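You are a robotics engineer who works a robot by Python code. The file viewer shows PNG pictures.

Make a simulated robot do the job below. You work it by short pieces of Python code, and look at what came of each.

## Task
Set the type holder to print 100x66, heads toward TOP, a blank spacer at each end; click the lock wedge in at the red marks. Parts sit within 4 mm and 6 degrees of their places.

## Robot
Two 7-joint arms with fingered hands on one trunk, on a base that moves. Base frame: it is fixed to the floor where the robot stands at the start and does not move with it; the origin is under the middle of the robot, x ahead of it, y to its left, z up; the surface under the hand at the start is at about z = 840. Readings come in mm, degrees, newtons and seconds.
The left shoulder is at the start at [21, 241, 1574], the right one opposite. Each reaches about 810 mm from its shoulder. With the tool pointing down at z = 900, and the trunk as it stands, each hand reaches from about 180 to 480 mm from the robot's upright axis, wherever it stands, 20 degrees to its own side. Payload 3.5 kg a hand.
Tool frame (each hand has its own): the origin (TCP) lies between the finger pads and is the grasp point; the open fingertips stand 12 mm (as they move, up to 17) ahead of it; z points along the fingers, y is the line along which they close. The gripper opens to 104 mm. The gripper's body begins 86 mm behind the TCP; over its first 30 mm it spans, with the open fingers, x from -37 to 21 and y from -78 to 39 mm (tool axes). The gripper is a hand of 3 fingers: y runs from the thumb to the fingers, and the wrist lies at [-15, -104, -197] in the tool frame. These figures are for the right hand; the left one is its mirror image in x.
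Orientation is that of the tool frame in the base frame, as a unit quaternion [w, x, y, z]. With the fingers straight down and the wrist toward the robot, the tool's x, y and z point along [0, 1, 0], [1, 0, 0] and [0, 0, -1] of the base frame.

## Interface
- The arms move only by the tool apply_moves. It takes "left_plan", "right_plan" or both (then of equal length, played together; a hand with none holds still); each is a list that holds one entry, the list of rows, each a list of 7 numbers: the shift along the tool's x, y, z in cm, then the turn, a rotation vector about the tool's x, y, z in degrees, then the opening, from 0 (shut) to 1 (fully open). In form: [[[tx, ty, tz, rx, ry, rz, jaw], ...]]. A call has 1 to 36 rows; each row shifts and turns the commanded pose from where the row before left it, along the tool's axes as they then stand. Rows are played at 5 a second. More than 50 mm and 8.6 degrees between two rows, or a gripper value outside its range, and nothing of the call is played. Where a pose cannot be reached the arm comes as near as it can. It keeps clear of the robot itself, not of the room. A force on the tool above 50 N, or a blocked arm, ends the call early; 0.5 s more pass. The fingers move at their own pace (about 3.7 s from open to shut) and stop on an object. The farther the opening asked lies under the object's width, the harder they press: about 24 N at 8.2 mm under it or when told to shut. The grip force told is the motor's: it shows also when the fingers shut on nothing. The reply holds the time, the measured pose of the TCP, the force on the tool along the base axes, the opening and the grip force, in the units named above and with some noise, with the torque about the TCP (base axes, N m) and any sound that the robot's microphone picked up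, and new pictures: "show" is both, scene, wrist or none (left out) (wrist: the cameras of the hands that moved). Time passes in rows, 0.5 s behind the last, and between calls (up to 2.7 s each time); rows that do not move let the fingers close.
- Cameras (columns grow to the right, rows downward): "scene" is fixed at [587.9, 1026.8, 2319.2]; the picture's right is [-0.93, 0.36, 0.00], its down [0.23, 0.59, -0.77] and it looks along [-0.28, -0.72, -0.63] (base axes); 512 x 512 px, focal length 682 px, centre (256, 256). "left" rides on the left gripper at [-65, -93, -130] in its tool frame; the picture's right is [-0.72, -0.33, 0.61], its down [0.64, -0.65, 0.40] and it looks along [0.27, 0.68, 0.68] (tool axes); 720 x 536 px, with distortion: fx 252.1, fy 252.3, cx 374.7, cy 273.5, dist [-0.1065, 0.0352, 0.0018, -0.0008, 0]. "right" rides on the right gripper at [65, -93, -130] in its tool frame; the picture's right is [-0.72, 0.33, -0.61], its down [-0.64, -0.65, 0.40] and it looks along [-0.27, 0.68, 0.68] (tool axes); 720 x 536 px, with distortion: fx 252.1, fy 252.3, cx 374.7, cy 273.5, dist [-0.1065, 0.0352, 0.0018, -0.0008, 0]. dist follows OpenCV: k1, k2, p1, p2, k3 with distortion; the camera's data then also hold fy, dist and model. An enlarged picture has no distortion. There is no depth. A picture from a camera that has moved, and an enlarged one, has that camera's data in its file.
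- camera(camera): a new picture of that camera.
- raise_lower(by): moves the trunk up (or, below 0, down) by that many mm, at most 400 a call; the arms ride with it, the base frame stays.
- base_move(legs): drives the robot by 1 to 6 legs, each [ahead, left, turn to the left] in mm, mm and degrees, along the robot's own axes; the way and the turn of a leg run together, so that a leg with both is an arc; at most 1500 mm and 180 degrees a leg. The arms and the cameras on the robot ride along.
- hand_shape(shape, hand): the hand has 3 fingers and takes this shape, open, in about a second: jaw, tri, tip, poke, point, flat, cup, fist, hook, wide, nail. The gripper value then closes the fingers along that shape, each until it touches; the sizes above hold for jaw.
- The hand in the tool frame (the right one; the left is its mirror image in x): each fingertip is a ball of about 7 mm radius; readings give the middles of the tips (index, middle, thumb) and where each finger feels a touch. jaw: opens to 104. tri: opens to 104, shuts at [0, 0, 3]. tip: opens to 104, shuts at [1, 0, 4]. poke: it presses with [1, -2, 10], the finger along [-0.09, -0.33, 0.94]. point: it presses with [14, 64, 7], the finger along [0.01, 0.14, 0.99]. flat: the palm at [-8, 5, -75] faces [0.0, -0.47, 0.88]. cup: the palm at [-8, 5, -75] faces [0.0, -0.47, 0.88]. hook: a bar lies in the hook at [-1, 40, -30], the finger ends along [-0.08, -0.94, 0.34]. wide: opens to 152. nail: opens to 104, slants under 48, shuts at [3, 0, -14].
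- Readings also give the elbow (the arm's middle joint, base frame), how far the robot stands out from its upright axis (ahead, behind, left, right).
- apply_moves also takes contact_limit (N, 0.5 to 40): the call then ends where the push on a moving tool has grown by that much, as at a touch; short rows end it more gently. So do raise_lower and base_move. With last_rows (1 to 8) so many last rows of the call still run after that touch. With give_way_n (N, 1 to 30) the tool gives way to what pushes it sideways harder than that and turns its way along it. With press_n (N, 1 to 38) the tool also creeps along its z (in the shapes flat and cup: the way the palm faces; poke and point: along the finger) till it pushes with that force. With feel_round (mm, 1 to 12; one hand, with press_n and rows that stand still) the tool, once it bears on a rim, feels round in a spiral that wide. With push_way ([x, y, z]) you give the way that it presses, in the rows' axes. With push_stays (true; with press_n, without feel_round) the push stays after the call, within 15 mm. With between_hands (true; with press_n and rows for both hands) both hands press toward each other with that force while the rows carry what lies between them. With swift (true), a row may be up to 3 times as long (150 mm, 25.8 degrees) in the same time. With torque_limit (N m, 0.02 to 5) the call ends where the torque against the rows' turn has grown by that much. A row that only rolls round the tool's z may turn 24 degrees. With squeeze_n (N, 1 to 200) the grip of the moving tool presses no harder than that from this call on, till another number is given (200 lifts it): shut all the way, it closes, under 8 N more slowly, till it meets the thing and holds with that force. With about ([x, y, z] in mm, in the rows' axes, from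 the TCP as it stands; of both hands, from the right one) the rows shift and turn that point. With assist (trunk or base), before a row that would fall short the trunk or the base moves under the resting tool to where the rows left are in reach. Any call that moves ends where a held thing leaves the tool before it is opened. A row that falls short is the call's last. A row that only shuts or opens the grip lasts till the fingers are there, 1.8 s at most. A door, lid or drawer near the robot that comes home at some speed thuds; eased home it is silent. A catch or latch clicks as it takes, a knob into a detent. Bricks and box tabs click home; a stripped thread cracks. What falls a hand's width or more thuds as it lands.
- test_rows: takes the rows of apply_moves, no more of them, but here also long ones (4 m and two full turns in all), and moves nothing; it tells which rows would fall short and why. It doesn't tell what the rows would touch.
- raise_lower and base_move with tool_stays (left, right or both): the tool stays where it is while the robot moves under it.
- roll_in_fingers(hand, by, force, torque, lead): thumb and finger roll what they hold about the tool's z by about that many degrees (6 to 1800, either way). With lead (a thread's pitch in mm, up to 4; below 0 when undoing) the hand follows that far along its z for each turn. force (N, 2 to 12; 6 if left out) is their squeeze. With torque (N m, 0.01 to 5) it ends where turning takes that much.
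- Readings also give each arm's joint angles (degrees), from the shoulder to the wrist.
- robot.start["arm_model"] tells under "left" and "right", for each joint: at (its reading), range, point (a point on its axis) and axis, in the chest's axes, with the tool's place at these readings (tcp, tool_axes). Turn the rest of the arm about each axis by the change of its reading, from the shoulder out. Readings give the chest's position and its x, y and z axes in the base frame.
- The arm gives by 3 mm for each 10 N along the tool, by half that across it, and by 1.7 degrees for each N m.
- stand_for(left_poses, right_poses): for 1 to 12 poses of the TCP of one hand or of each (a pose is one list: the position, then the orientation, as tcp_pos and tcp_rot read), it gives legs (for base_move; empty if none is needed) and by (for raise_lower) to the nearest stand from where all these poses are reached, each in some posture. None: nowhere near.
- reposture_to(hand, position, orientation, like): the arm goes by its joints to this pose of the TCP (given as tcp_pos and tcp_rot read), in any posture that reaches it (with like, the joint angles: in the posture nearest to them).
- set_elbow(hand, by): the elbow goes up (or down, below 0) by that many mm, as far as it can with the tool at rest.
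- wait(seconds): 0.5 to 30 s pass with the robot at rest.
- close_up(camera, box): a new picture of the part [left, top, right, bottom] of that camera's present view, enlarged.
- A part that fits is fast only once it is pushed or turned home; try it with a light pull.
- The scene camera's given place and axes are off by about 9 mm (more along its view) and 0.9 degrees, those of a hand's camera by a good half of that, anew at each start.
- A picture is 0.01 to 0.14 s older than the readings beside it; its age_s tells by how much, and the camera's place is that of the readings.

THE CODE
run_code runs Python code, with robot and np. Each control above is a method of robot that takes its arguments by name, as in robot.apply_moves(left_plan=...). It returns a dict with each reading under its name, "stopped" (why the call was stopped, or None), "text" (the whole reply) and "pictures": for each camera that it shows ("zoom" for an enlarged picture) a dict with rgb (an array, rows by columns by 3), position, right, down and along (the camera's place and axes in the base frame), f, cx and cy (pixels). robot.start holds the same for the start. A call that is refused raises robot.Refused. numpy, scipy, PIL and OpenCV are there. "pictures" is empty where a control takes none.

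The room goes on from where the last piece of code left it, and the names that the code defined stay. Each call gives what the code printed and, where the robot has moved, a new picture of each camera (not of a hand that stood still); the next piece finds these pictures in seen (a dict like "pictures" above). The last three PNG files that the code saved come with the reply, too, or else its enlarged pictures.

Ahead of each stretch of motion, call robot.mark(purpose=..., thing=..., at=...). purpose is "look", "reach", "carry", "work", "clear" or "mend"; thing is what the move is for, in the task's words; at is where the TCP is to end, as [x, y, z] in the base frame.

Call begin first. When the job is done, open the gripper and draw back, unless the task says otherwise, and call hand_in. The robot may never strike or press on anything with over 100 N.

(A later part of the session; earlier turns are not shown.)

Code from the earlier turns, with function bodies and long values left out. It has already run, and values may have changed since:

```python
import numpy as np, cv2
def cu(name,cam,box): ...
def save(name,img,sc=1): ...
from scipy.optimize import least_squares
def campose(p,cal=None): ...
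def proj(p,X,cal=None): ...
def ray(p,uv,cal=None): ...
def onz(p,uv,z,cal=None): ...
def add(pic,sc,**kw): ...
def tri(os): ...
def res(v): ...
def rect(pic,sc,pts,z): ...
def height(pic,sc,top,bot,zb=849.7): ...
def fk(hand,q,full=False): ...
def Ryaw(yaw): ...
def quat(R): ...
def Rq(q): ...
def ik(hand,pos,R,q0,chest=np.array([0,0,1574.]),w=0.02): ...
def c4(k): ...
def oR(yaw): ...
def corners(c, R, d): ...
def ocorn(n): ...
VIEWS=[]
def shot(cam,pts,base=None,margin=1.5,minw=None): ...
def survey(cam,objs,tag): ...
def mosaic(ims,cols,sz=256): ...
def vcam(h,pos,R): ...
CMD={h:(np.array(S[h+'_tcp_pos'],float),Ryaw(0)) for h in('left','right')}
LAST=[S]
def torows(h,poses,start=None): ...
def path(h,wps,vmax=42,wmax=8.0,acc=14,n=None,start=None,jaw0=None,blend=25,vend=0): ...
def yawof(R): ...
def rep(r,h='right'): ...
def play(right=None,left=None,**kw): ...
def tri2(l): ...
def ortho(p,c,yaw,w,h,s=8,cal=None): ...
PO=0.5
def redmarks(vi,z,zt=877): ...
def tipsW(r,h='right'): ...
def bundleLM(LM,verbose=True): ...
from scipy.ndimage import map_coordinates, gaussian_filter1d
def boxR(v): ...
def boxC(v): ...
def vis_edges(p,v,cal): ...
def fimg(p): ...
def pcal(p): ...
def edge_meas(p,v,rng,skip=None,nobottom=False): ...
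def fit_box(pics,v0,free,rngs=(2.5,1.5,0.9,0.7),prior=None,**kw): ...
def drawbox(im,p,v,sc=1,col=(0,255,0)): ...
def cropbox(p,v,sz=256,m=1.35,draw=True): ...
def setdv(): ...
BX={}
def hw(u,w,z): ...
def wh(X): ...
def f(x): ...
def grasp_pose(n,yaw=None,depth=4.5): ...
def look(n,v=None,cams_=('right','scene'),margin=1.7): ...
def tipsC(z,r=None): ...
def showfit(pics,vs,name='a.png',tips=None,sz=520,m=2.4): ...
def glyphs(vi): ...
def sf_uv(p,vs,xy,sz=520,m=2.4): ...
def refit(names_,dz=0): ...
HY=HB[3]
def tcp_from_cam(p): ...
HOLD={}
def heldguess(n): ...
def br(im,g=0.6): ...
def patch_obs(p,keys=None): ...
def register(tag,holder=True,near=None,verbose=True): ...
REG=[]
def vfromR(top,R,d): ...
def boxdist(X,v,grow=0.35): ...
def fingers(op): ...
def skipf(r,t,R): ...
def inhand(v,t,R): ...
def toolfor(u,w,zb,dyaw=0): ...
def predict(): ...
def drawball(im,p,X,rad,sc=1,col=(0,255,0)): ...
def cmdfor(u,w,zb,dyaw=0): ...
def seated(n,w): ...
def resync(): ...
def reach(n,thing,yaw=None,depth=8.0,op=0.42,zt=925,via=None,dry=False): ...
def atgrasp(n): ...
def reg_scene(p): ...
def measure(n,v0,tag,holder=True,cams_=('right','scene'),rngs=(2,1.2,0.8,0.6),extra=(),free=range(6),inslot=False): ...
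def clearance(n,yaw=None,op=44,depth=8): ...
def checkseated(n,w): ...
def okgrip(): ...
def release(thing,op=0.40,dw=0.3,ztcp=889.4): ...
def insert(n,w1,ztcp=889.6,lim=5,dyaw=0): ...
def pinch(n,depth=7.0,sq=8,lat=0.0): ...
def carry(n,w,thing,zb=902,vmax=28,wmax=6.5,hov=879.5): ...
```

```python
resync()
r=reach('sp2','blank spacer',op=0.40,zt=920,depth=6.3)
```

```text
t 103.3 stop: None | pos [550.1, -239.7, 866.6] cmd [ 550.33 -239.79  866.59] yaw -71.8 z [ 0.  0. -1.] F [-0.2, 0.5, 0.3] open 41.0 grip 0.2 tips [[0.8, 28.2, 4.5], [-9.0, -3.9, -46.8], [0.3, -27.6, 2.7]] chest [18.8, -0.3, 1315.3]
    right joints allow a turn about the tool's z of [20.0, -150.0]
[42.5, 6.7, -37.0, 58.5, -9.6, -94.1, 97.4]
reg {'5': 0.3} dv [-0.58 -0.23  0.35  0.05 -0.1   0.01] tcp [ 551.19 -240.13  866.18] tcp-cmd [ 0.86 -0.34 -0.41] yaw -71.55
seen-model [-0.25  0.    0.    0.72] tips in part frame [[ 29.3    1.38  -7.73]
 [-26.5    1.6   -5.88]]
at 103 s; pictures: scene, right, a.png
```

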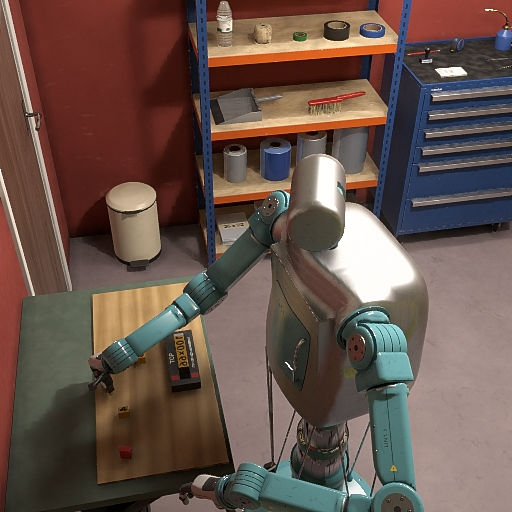

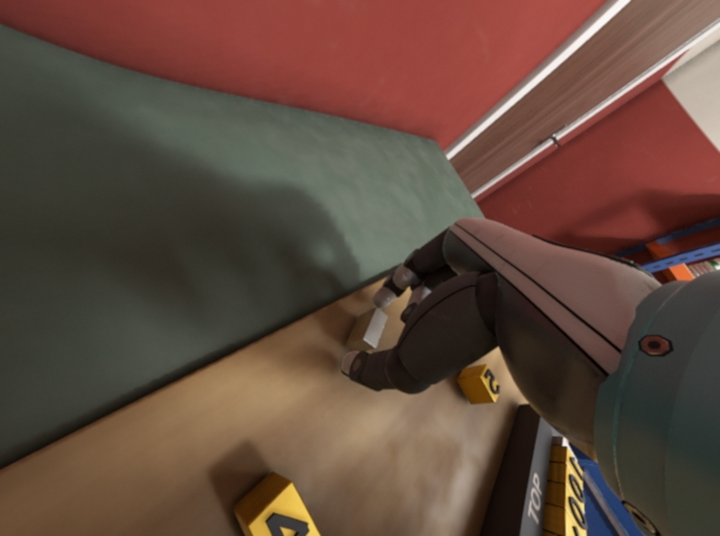

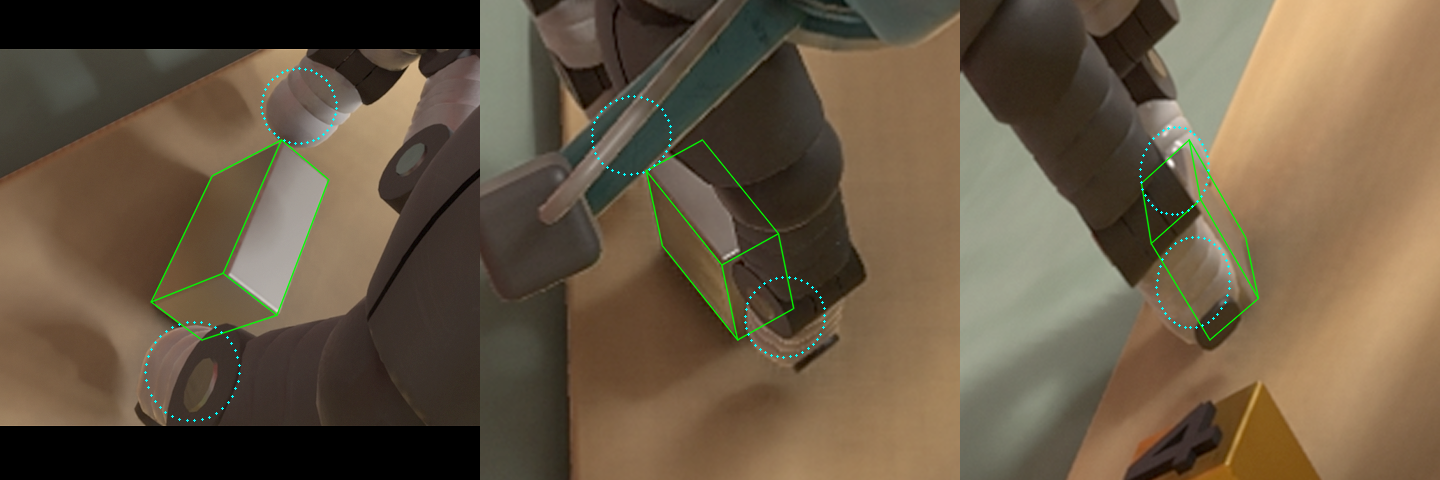

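```python
v=pinch('sp2',depth=6.6)
```

```text
t 105.2 stop: None | pos [549.8, -239.9, 866.7] cmd [ 549.38 -240.04  866.69] yaw -71.7 z [ 0. -0. -1.] F [-0.3, -0.7, -0.6] open 24.5 grip 7.9 tips [[-0.3, 18.2, 4.1], [-9.4, -4.0, -52.6], [-0.2, -19.4, 2.5]] chest [18.7, -0.3, 1315.3]
    right_touch [[-0.2, 14.5, 3.7], None, [-0.3, -12.4, 4.0]]
    right joints allow a turn about the tool's z of [30.0, -150.0]
reg {'5': 0.3} dv [-0.55 -0.22  0.34  0.05 -0.1   0.01] tcp [ 550.86 -240.39  866.35] tcp-cmd [ 1.48 -0.35 -0.34] yaw -71.54
fit [ 550.36 -241.23  869.69  -70.61    1.82    1.13] 0.11 150 | in tool: top [-0.74  0.64 -3.33] rot [ 1.11  1.72 -0.93] 
   holder frame top [217.19  51.33 869.69] bottom [217.59  52.02 848.4 ] dyaw -61.72
at 105 s; pictures: scene, right, a.png
```

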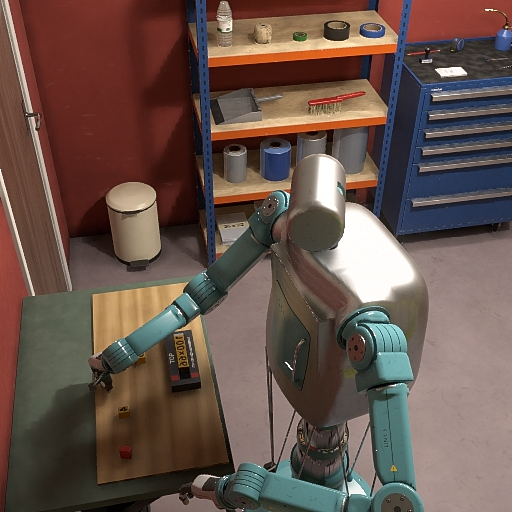

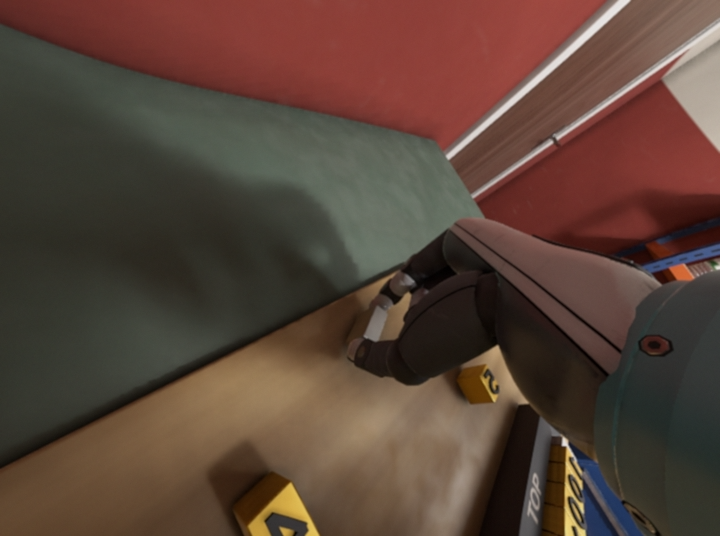

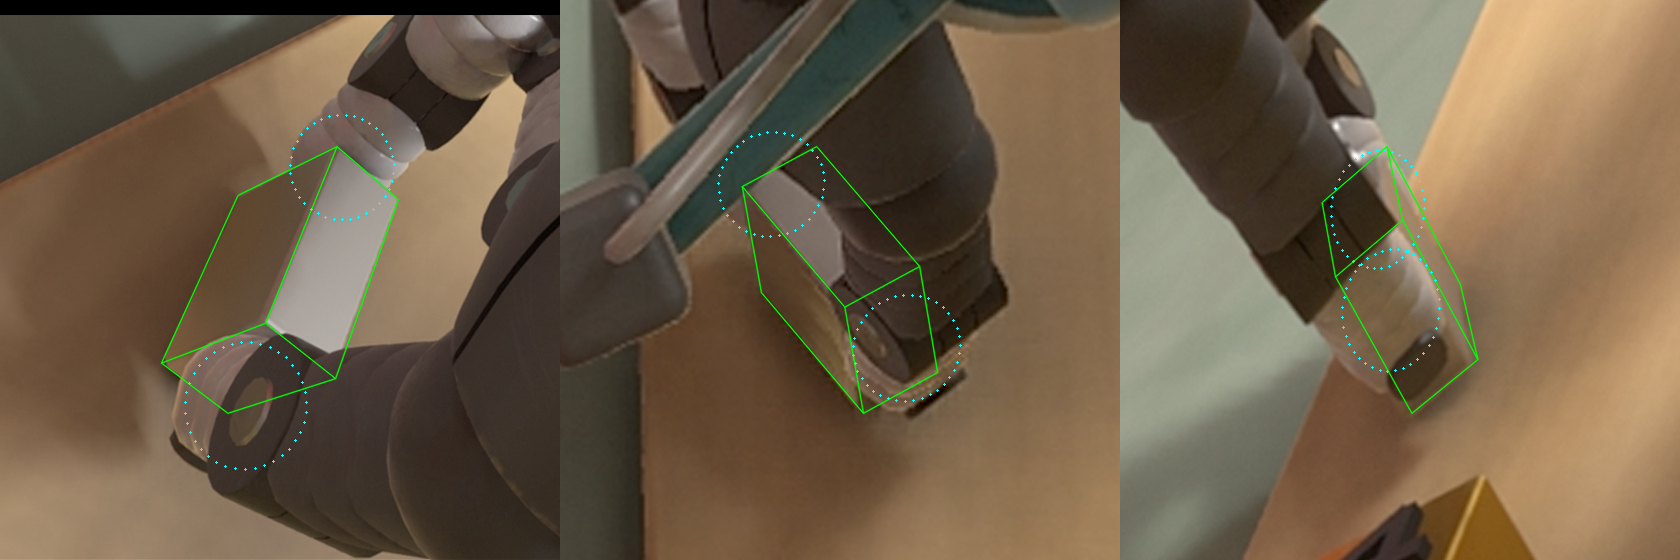

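```python
resync(); p,R=CMD['right']
robot.mark(purpose='carry',thing='blank spacer',at=toolfor(0,57.3,870)[0].tolist())
ps=path('right',[(p+[0,0,16],R,0),(hw(115,58,p[2]+26),Ryaw(-40),0)],acc=6,blend=12,vmax=22,wmax=5.5)
print(len(ps),robot.test_rows(right_plan=[torows('right',ps)])['text'])
r=play(ps)
if not r['stopped']: v=measure('sp2',predict(),'mid',cams_=('right','scene','left'))
```

```text
10 every row is in reach
right fingertips at the last pose, as now bent (base frame): [[464.0, -231.0, 889.0], [441.0, -223.0, 946.0], [435.0, -207.0, 890.0]]
t 107.6 stop: None | pos [450.1, -219.8, 893.0] cmd [ 450.42 -218.85  892.45] yaw -40.1 z [ 0.  0. -1.] F [-0.7, -0.1, 0.0] open 24.4 grip 7.6 tips [[-0.3, 18.2, 4.1], [-8.8, -3.5, -58.9], [-0.2, -19.4, 2.5]] chest [19.8, -0.5, 1315.2]
    right_touch [[0.4, 14.1, 4.4], None, [0.0, -13.0, 3.2]]
    right joints allow a turn about the tool's z of [60.0, -250.0]
reg {'4': 0.4, 'TOP': 0.7, 'ROR': 0.6} dv [-1.61 -0.51 -0.54  0.06 -0.11 -0.04] tcp [ 450.7  -218.68  892.42] tcp-cmd [ 0.28  0.17 -0.04] yaw -39.91
scene shift [0.22 1.01] 2
fit [ 450.72 -218.88  896.28  -39.78    0.44    0.45] 0.07 234 | in tool: top [-0.12  0.14 -3.86] rot [ 0.52  0.2  -0.14] 
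   holder frame top [115.3   58.02 896.28] bottom [115.24  58.24 874.98] dyaw -30.88
at 108 s; pictures: scene, right, a.png
```

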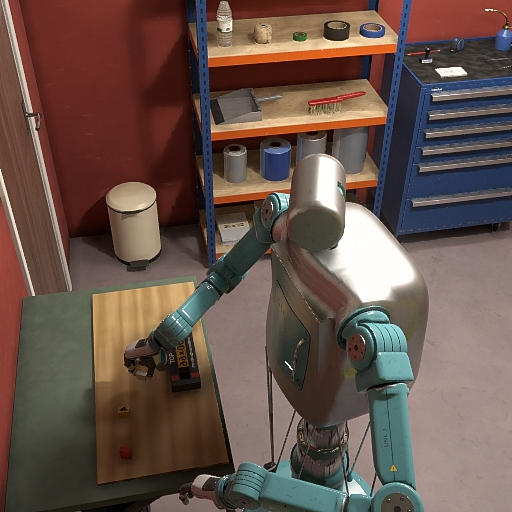

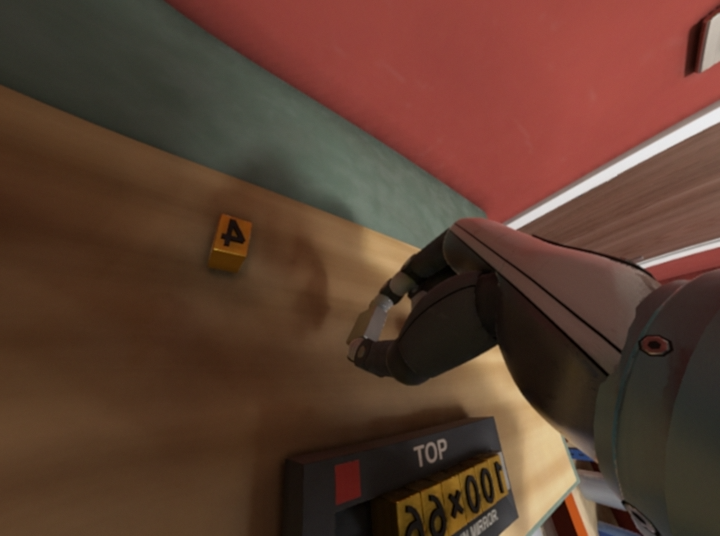

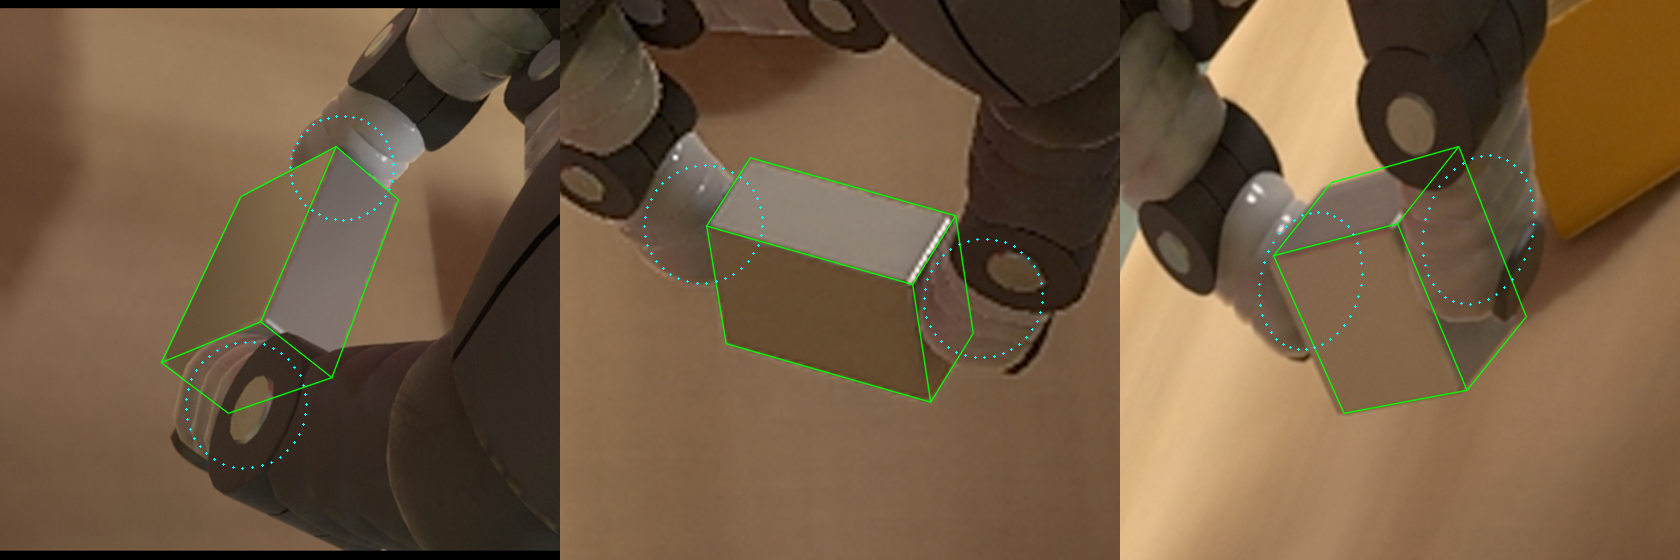

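```python
tg,Rt=toolfor(0,60.3,879)
ps=path('right',[(toolfor(60,63,892)[0],Ryaw(-23),0),(toolfor(0,63,895)[0],Rt,0),(tg,Rt,0)],acc=6,blend=11,vmax=22,wmax=5.5)
print(len(ps),robot.test_rows(right_plan=[torows('right',ps)])['text'])
r=play(ps)
if not r['stopped']: v=measure('sp2',predict(),'hover',cams_=('right','scene','left'))
```

```text
10 every row is in reach
right fingertips at the last pose, as now bent (base frame): [[355.0, -202.0, 894.0], [332.0, -207.0, 957.0], [318.0, -196.0, 894.0]]
t 110.0 stop: None | pos [336.0, -198.4, 898.1] cmd [ 337.07 -198.67  896.78] yaw -9.4 z [ 0.01 -0.   -1.  ] F [0.3, 0.1, -0.1] open 24.4 grip 7.8 tips [[-0.3, 18.2, 4.1], [-8.8, -3.5, -58.9], [-0.2, -19.4, 2.5]] chest [19.8, -0.5, 1315.2]
    right_touch [[0.3, 14.6, 4.2], None, [-0.4, -12.6, 2.8]]
    right joints allow a turn about the tool's z of [60.0, -290.0]
reg {'4': 0.5, 'mF': 0.8, 'mN': 0.6, 'TYPE': 0.3, 'READS': 0.1, 'MIR': 0.1, 'ROR': 0.2} dv [-0.45 -0.5   0.15  0.08 -0.01  0.03] tcp [ 336.32 -197.45  896.49] tcp-cmd [-0.75  1.23 -0.29] yaw -9.29
scene shift [0.19 1.04] 2
fit [ 336.92 -197.55  900.35   -9.92   -0.47    0.35] 0.1 234 | in tool: top [-0.    0.66 -3.85] rot [ 1.   -0.47  0.63] 
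   holder frame top [ -0.43  61.5  900.35] bottom [ -0.56  61.33 879.05] dyaw -1.03
at 110 s; pictures: scene, right, a.png
```

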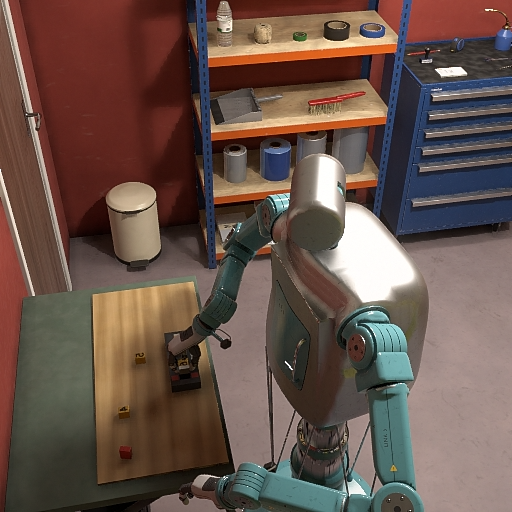

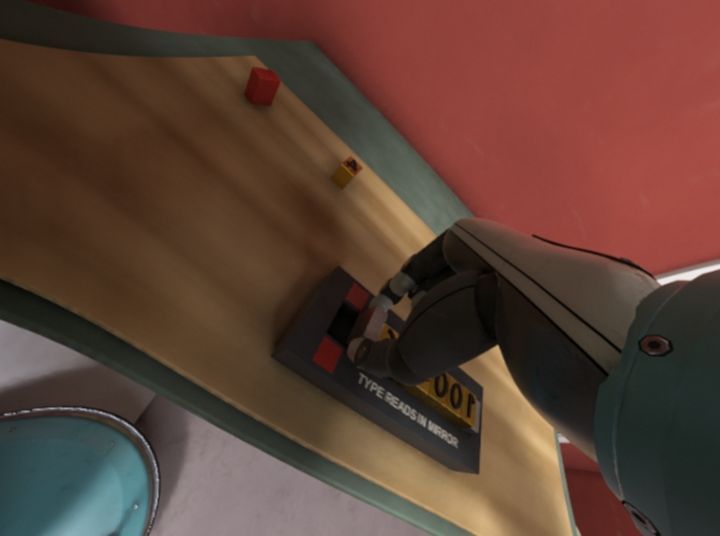

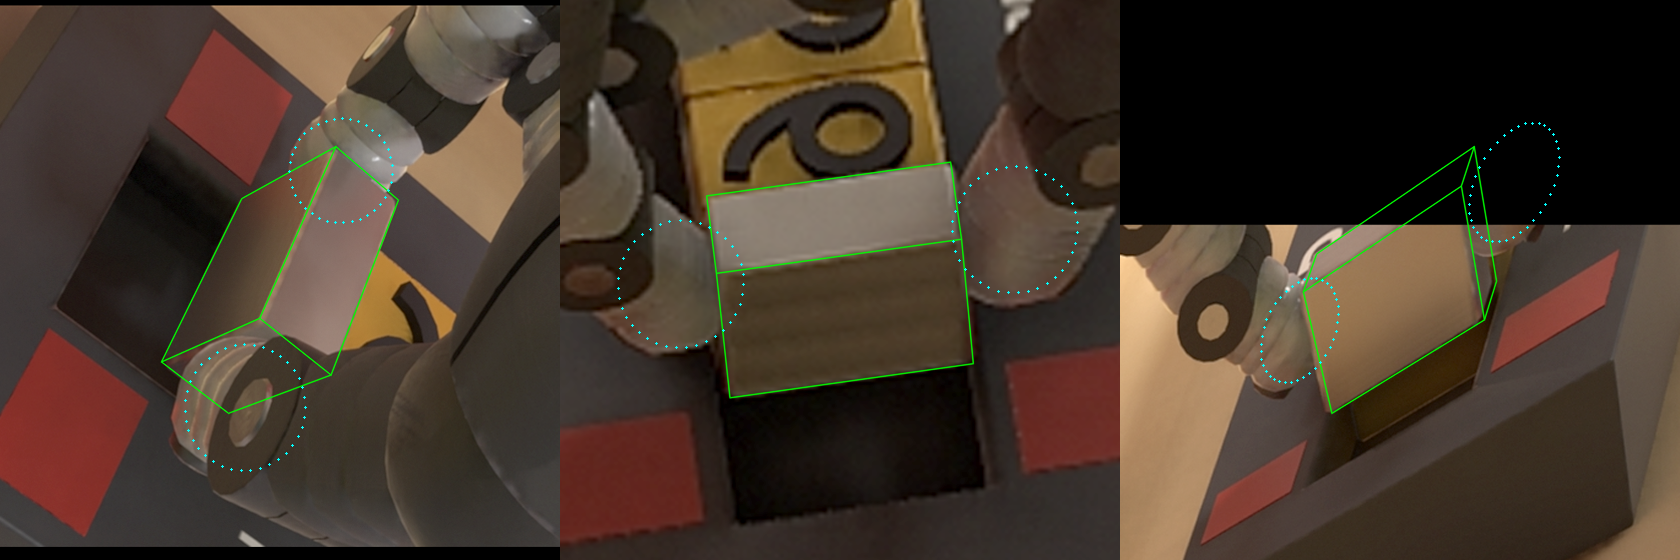

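```python
ps=[(*cmdfor(0,w,z,-0.3),0) for w,z in[(60.5,877.3),(60,874.8),(58,872.6),(56.6,871.3)]]
r=play(ps,contact_limit=5)
v=measure('sp2',predict(),'in',inslot=True,cams_=('right','scene','left'))
```

```text
t 111.3 stop: None | pos [336.4, -203.0, 891.2] cmd [ 336.76 -203.56  889.38] yaw -8.2 z [ 0.02  0.   -1.  ] F [1.0, 2.4, 0.8] open 24.9 grip 7.6 tips [[-0.3, 18.2, 4.1], [-8.8, -3.5, -58.9], [-0.2, -19.4, 2.5]] chest [19.8, -0.2, 1315.2]
    right_touch [[0.7, 14.1, 3.0], None, [0.1, -14.4, 3.0]]
    right joints allow a turn about the tool's z of [70.0, -290.0]
reg {'4': 0.7, 'mF': 0.5, 'mN': 0.5, 'TYPE': 0.4, 'READS': 0.2, 'MIR': 0.1, 'ROR': 0.1} dv [-0.19  0.39 -0.76 -0.01  0.05  0.12] tcp [ 336.53 -202.17  889.88] tcp-cmd [-0.23  1.39  0.5 ] yaw -8.13
scene shift [0.16 0.92] 2
fit [ 336.47 -201.9   893.97   -9.74   -0.36   -1.36] 0.09 225 | in tool: top [ 0.28 -0.03 -4.09] rot [-0.38 -0.63  1.61] 
   holder frame top [ -0.2   57.13 893.97] bottom [  0.3   56.99 872.67] dyaw -0.85
at 111 s; pictures: scene, right, a.png
```

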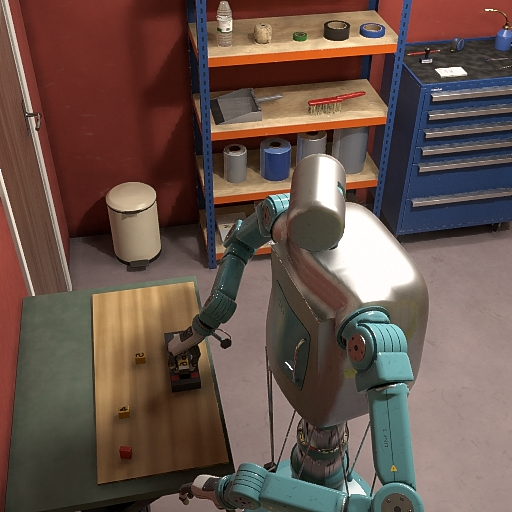

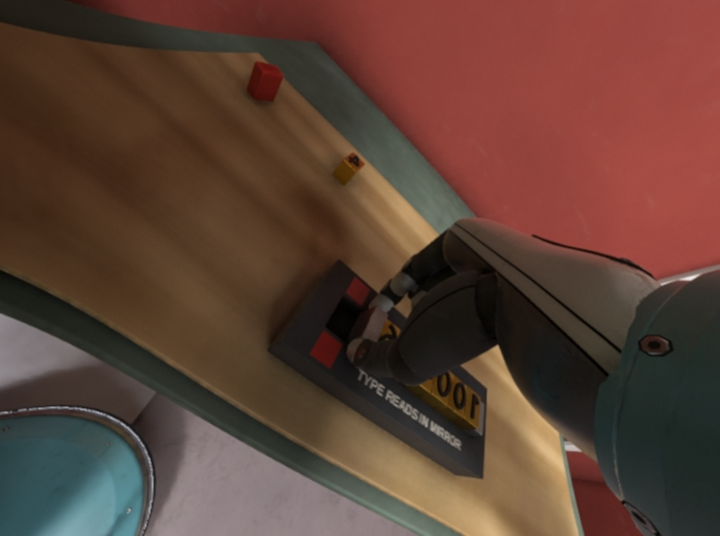

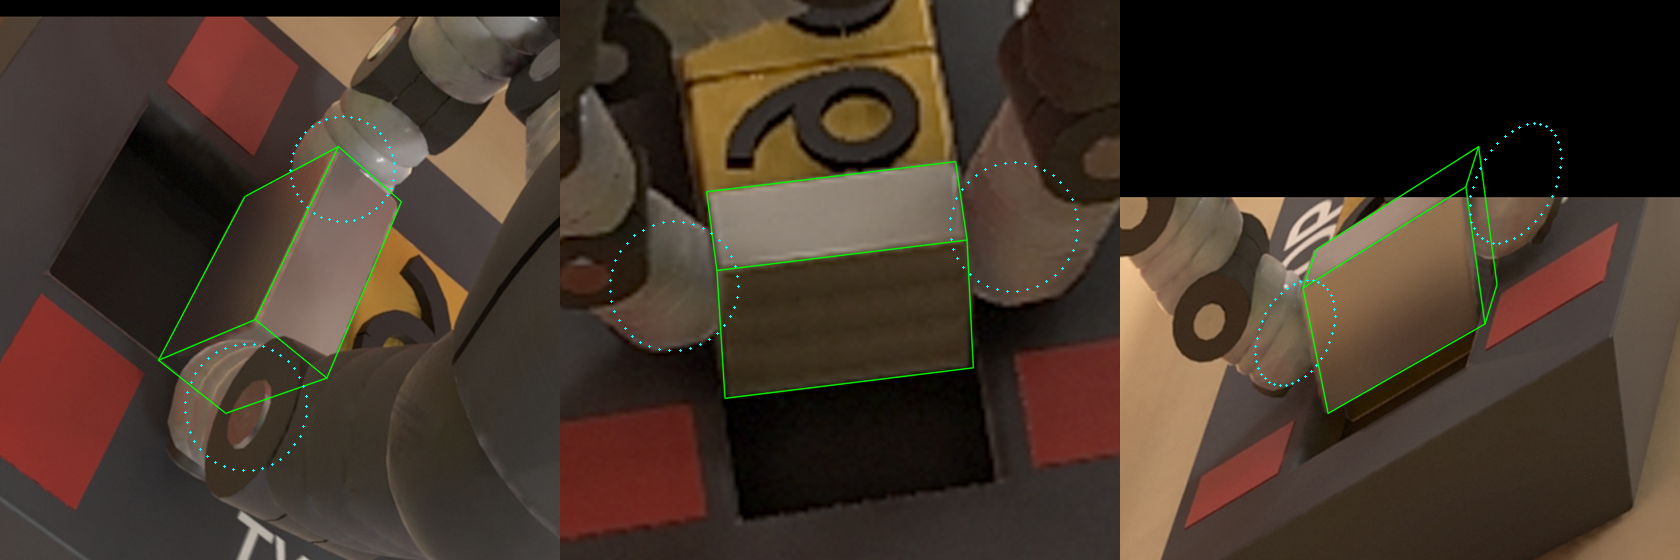

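```python
p,R=CMD['right']; p=p+[0,0,-0.7]+oR(HY)@np.array([0,0.9,0])
robot.mark(purpose='clear',thing='blank spacer',at=[p[0],p[1],920.0])
r=play([(p,R,0),(p,R,0),(p,R,0.38)])
L=checkseated('sp2',57.3)
```

```text
t 113.2 stop: None | pos [336.5, -203.6, 888.9] cmd [ 336.9  -202.67  888.68] yaw -8.2 z [ 0.02  0.   -1.  ] F [0.2, 0.2, -0.1] open 40.1 grip 0.1 tips [[0.1, 26.8, 4.1], [-8.8, -4.5, -47.8], [0.6, -28.2, 3.1]] chest [19.8, -0.5, 1315.2]
    left_mean force [0.04, 0.04, 0.05]
    right_mean force [0.04, 0.52, 0.36]
    right_touch [None, None, [4.5, -32.0, 11.6]]
    right joints allow a turn about the tool's z of [70.0, -290.0]
reg {'4': 0.4, 'mF': 0.4, 'mN': 0.4, 'READS': 0.4, 'MIR': 0.1, 'ROR': 0.3} dv [-1.09 -1.11 -0.89  0.07 -0.02  0.05] tcp [ 336.36 -202.29  888.81] tcp-cmd [-0.54  0.38  0.13] yaw -8.15
scene shift [0.17 0.94] 2
fit [ 336.21 -201.52  885.7   -10.06    0.      0.  ] 0.07 155 | in tool: top [ 0.74 -0.3   3.11] rot [ 0.95 -0.24  1.91] 
   holder frame top [ -0.51  57.47 885.7 ] bottom [ -0.51  57.47 864.4 ] dyaw -1.17
at 113 s; pictures: scene, right, a.png
```

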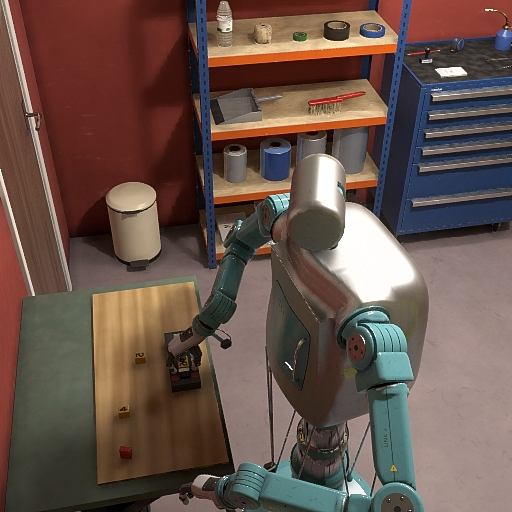

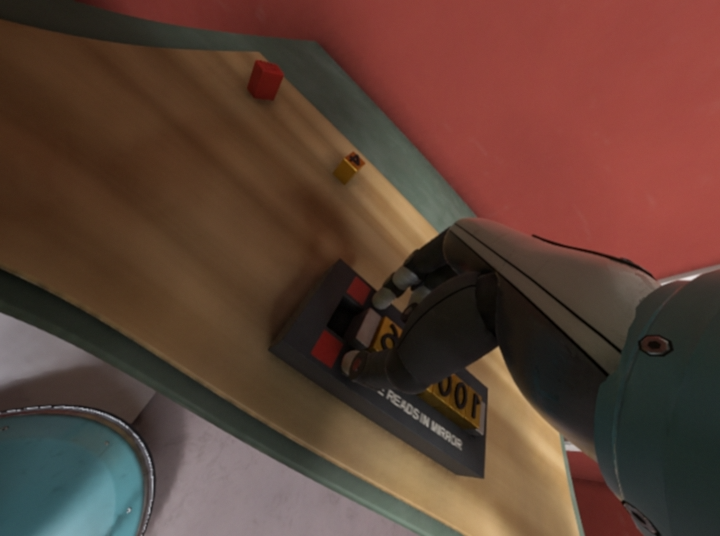

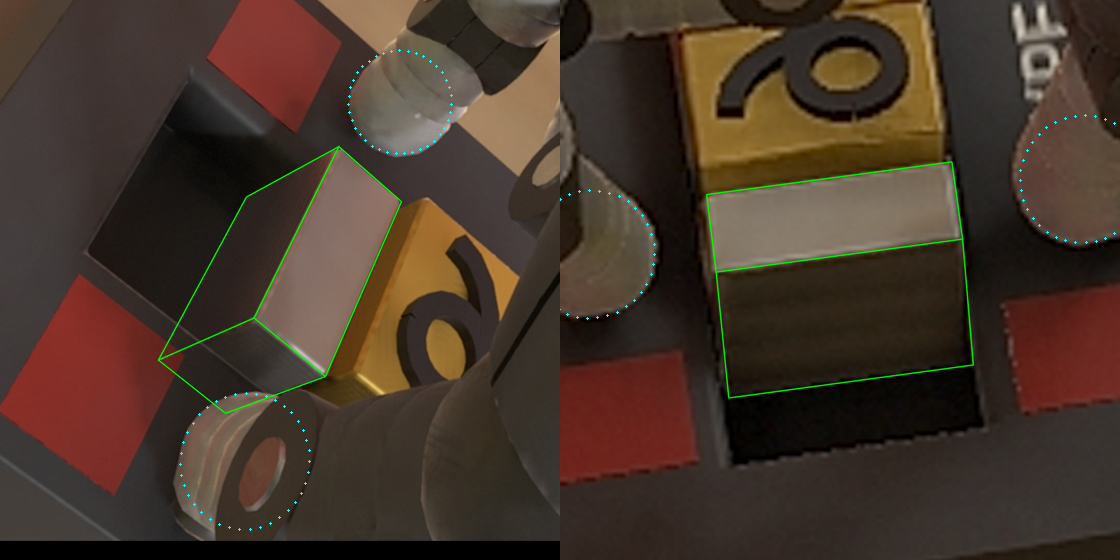

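```python
resync()
r=reach('w','lock wedge',op=0.40,zt=925,depth=8.0)
```

```text
t 116.3 stop: None | pos [540.7, -11.4, 877.7] cmd [541.28 -11.13 876.48] yaw -26.4 z [-0.  0. -1.] F [0.0, 1.1, -0.4] open 41.6 grip 0.0 tips [[0.5, 27.9, 3.6], [-8.9, -4.3, -45.6], [0.6, -28.2, 3.1]] chest [20.6, 0.0, 1313.9]
    right joints allow a turn about the tool's z of [30.0, -110.0]
[49.6, -4.2, -65.4, 58.3, 2.9, -81.3, 84.8]
reg {} dv [0. 0. 0. 0. 0. 0.] tcp [541.15 -11.8  877.71] tcp-cmd [-0.12 -0.67  1.23] yaw -26.20
seen-model [ 0.5  -1.5   0.   -2.76] tips in part frame [[ 27.29   2.34  -6.9 ]
 [-28.75  -0.38  -6.35]]
at 116 s; pictures: scene, right, a.png
```

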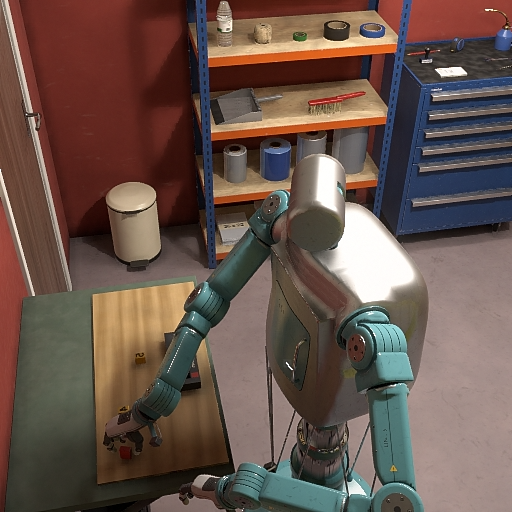

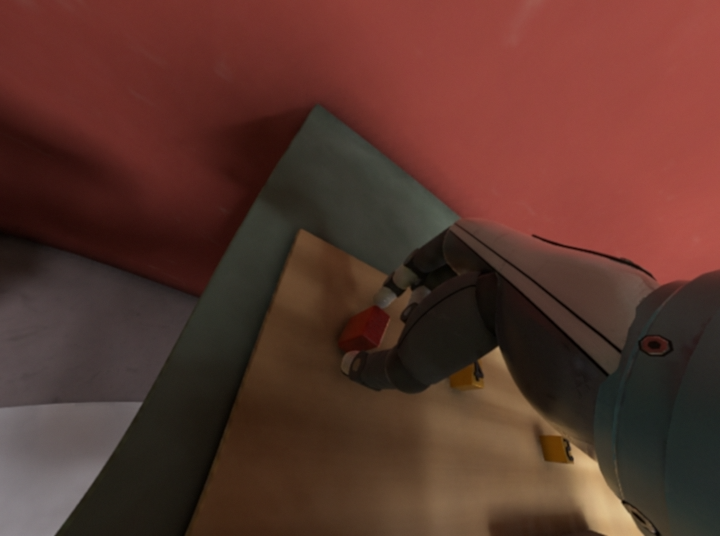

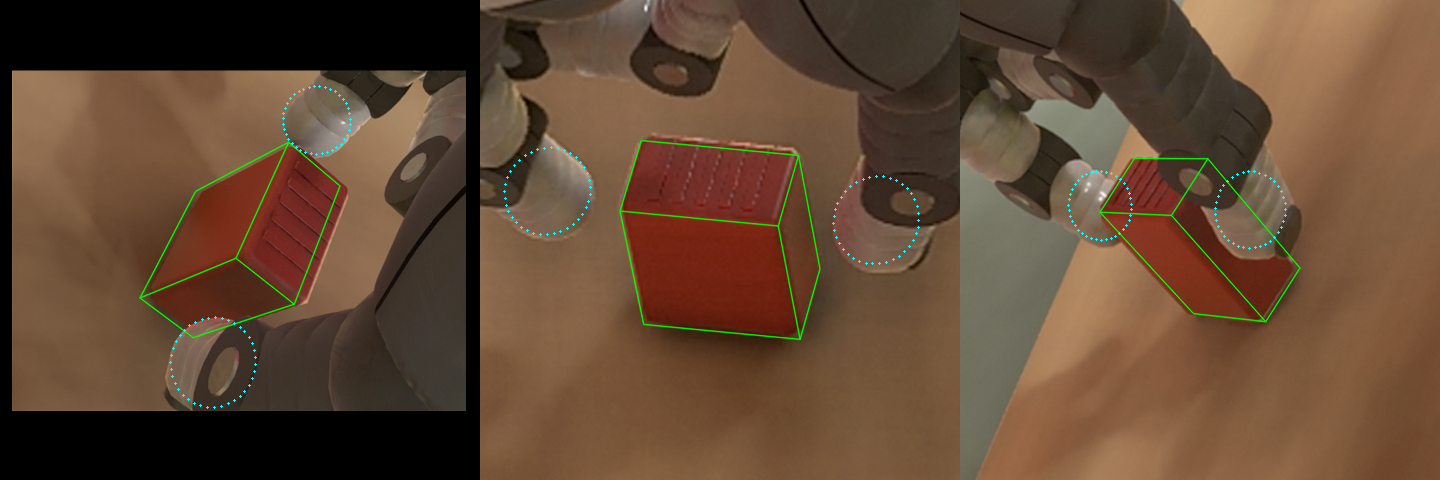

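```python
from scipy.spatial import ConvexHull
def redness(p):
    if '_r' not in p:
        f=cv2.GaussianBlur(p['rgb'].astype(np.float32),(0,0),0.8); p['_r']=f
    return p['_r']
def rb_outline(p,v,rad):
    """outline of a rounded box: list of (i,j, plane normal) for hull edges of the inner corners"""
    R=boxR(v); C=corners(v[:3]-R[:,2]*(v[8]-rad),R,np.array(v[6:9])-2*rad); uv=proj(p,C,pcal(p)); h=ConvexHull(uv).vertices
    return C,[(h[k],h[(k+1)%len(h)]) for k in range(len(h))]
def rb_meas(p,v,rad,rng,skip=None):
    C,E=rb_outline(p,v,rad); cal=pcal(p); c,_=campose(p,cal); F=redness(p); out=[]
    for i,j in E:
        L=np.linalg.norm(C[j]-C[i]); nn=np.cross(C[j]-C[i],C[i]-c); nn/=np.linalg.norm(nn)
        if nn@(C[i]-C.mean(0))<0: nn=-nn
        ss=np.arange(-rng-.3,rng+.31,0.1)
        for t in np.linspace(0.03,0.97,max(4,int(L/1.2))):
            X=C[i]+t*(C[j]-C[i])+nn*rad
            if skip and skip(p,X,c): continue
            uv=proj(p,X+ss[:,None]*nn,cal)-PO; pr=np.stack([map_coordinates(F[...,k],[uv[:,1],uv[:,0]],order=1,cval=np.nan) for k in range(3)],-1)
            if np.isnan(pr).any(): continue
            q=(pr[:,0]-2*pr[:,1]+pr[:,2])/(pr.sum(1)+20); g=-gaussian_filter1d(q,1.5,order=1)*10; m=np.argmax(g)
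            if g[m]<0.06 or m in(0,len(ss)-1): continue
            d=X+ss[m]*nn-c; out.append((i,j,c,d/np.linalg.norm(d),nn,p.get('w',1),uv[m]+PO))
    return out
def rb_fit(pics,v0,free,rad=2.0,rngs=(2.5,1.5,0.9),skip=None):
    v=np.array(v0,float); free=list(free); vi=v.copy(); pr=np.array([3,3,3,6,6,6,2,2,2])[free]
    for rng in rngs:
        MM=[rb_meas(p,v,rad,rng,skip) for p in pics]; I,J,Cc,D,NN,Wt,_=[np.array(a) for a in zip(*sum(MM,[]))]
        def res(x):
            u=v.copy(); u[free]=x; R=boxR(u); C=corners(u[:3]-R[:,2]*(u[8]-rad),R,u[6:9]-2*rad)
            n=np.cross(C[J]-C[I],D); n/=np.linalg.norm(n,axis=1)[:,None]; n*=np.sign((n*NN).sum(1))[:,None]
            return np.r_[(((C[I]-Cc)*n).sum(1)+rad)*Wt/0.25,np.tile((x-vi[free])/pr/3,25)]
        s=least_squares(res,v[free],loss='cauchy'); v[free]=s.x
    return v,np.median(abs(s.fun[:len(I)]))*.25,MM
def rb_show(pics,v,MM,rad=2.0,sz=520,m=1.5,name='a.png'):
    ims=[]
    for p,M in zip(pics,MM):
        uv=proj(p,boxC(v),pcal(p)); c=(uv.min(0)+uv.max(0))/2; s=sz/((uv.max(0)-uv.min(0)).max()*m)
        im=cv2.warpAffine(p['rgb'],np.array([[s,0,(PO-c[0])*s+sz/2-PO],[0,s,(PO-c[1])*s+sz/2-PO]]),(sz,sz),flags=cv2.INTER_CUBIC); im=br(im,0.75)
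        C,_=rb_outline(p,v,rad); B=np.random.default_rng(0).normal(size=(300,3)); B/=np.linalg.norm(B,axis=1)[:,None]
        U=(proj(p,(C[:,None]+rad*B).reshape(-1,3),pcal(p))-c)*s+sz/2
        cv2.polylines(im,[(U[ConvexHull(U).vertices]*16).astype(np.int32)],True,(0,255,0),1,cv2.LINE_AA,4)
        for a in M: cv2.circle(im,tuple(((a[-1]-c)*s+sz/2).astype(int).tolist()),1,(0,255,255),-1)
        ims.append(im)
    save(name,np.hstack(ims))
vw=np.r_[BX['w'][:2],881.8,BX['w'][3],0,0,28,16,34]
pw=[V['z']['w'] for V in VIEWS if 'w' in V['z']]
for rad in (1.0,2.0,2.5):
    v,e,MM=rb_fit(pw,vw,[0,1,2,3,6,7,8],rad); print(rad,v,e,v[2]-v[8])
VW,e,MM=rb_fit(pw,vw,[0,1,2,3,6,7,8],2.0); rb_show(pw,VW,MM,sz=260,name='b.png')
pics=look('w',cams_=('right','scene','left')); pics[2]['dv']=VIEWS[6]['dv']
t,R=REG[-1]['tcp']
v,e,MM=rb_fit(pics[:1],VW,[0,1,3],skip=skipf(LAST[0],t,R)); print(v,e,v[:4]-VW[:4]); T=tipsC(pics[0]); print((T-v[:3])@boxR(v))
rb_show(pics[:1],v,MM,sz=800); VWs=v
```

```text
1.0 [541.02 -10.93 881.11 -26.62   0.     0.    26.8   14.72  33.01] 0.19596486310297223 848.1000525522529
2.0 [541.06 -10.93 881.43 -26.75   0.     0.    27.04  15.28  33.7 ] 0.10357618106082889 847.7257937968359
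2.5 [541.06 -10.92 881.61 -26.81   0.     0.    27.14  15.54  34.06] 0.10179585993050466 847.5523025872878
[541.49 -13.   881.43 -27.06   0.     0.    27.04  15.28  33.7 ] 0.09536312690658377 [ 0.44 -2.08  0.   -0.31]
[[ 27.04   1.83  -7.35]
 [-29.06   1.09  -6.79]]
at 116 s; pictures: b.png, a.png
```

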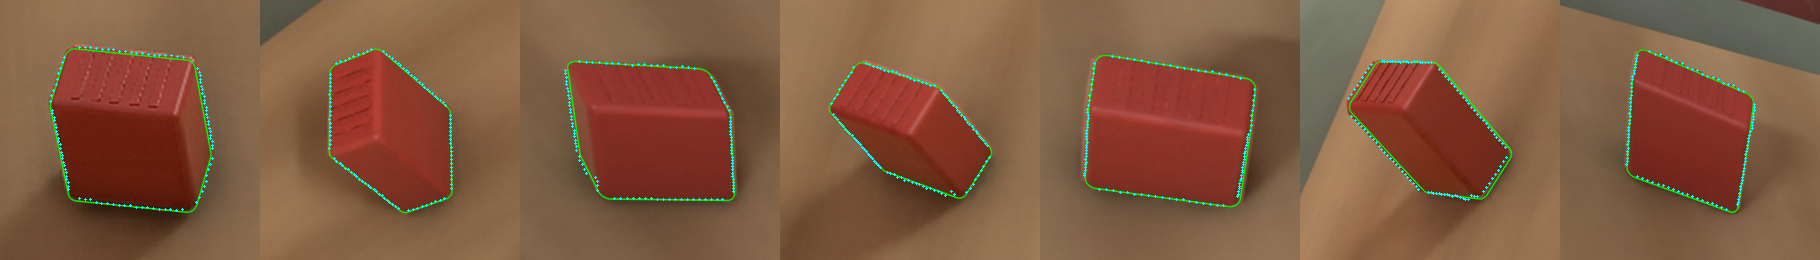

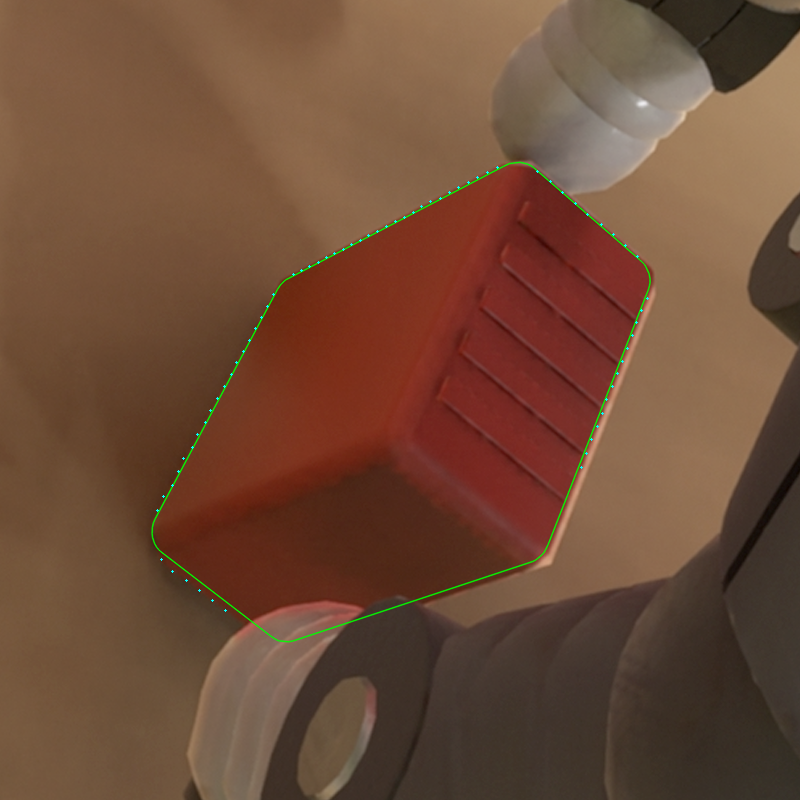

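```python
p,R=CMD['right']; p=p-R[:,0]*0.8+R[:,1]*0.5+[0,0,-0.8]
r=play([(p,R,0.34),(p,R,0.0)],squeeze_n=8)
WD=[27.4,15.5,33.8]
def measw(v0,tag,holder=True,free=range(6),inslot=False,cams_=('right','scene','left')):
    V=register(tag,holder); t,R=V['tcp']; pics=look('w',v0,cams_,margin=1.8); pics[0]['dv']=V['dv']; pics[0]['w']=1.2
    for p in pics:
        if p['cam']=='left': p['dv']=VIEWS[6]['dv']; p['w']=0.5
        if p['cam']=='scene':
            p['dv']=np.array([.17,.9,0,0,0,0])
            if holder: reg_scene(p)
    sk0=skipf(LAST[0],t,R)
    def sk(p,X,c):
        if inslot and X[2]<876.5:
            L=wh(X+(c-X)*(876.5-X[2])/(c[2]-X[2]))
            if abs(L[0])>12 or abs(L[1])>80: return True
        return sk0(p,X,c)
    v,e,MM=rb_fit(pics,v0,free,skip=sk)
    o,rv,Rb=inhand(v,t,R); print('fit',v[:6],round(e,2),[len(m) for m in MM],'| in tool: top',o,'rot',rv,'\n   holder frame top',wh(v[:3]),'bottom',wh(v[:3]-boxR(v)[:,2]*v[8]),'dyaw %.2f'%(v[3]-HY))
    HOLD.update(o=o,Rb=Rb,v=v,t=t,R=R,pics=pics); rb_show(pics,v,MM,m=1.9,sz=560); return v
v=measw(np.r_[VW[:6],WD],'pinch w',holder=False,free=[0,1,3,4,5])
```

```text
t 118.2 stop: None | pos [540.8, -12.4, 876.3] cmd [541.37 -12.07 875.68] yaw -26.4 z [-0.  0. -1.] F [-0.3, -0.5, -0.1] open 24.9 grip 8.3 tips [[0.0, 20.0, 4.6], [-9.2, -4.0, -52.7], [-0.1, -18.0, 3.4]] chest [20.5, 0.0, 1313.7]
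    right_touch [[0.0, 15.0, 4.7], None, [-0.9, -13.3, 2.9]]
    right joints allow a turn about the tool's z of [30.0, -110.0]
reg {'4': 0.1} dv [ 0.01  0.13 -0.05 -0.02  0.    0.01] tcp [541.16 -12.43 876.16] tcp-cmd [-0.22 -0.35  0.48] yaw -26.14
fit [541.96 -11.53 881.43 -27.2   -1.31  -0.06] 0.27 [63, 76, 64] | in tool: top [ 1.16  0.32 -5.27] rot [-0.16 -1.36  1.06] 
   holder frame top [173.39 276.98 881.43] bottom [173.18 276.23 847.64] dyaw -18.31
at 118 s; pictures: scene, right, a.png
```

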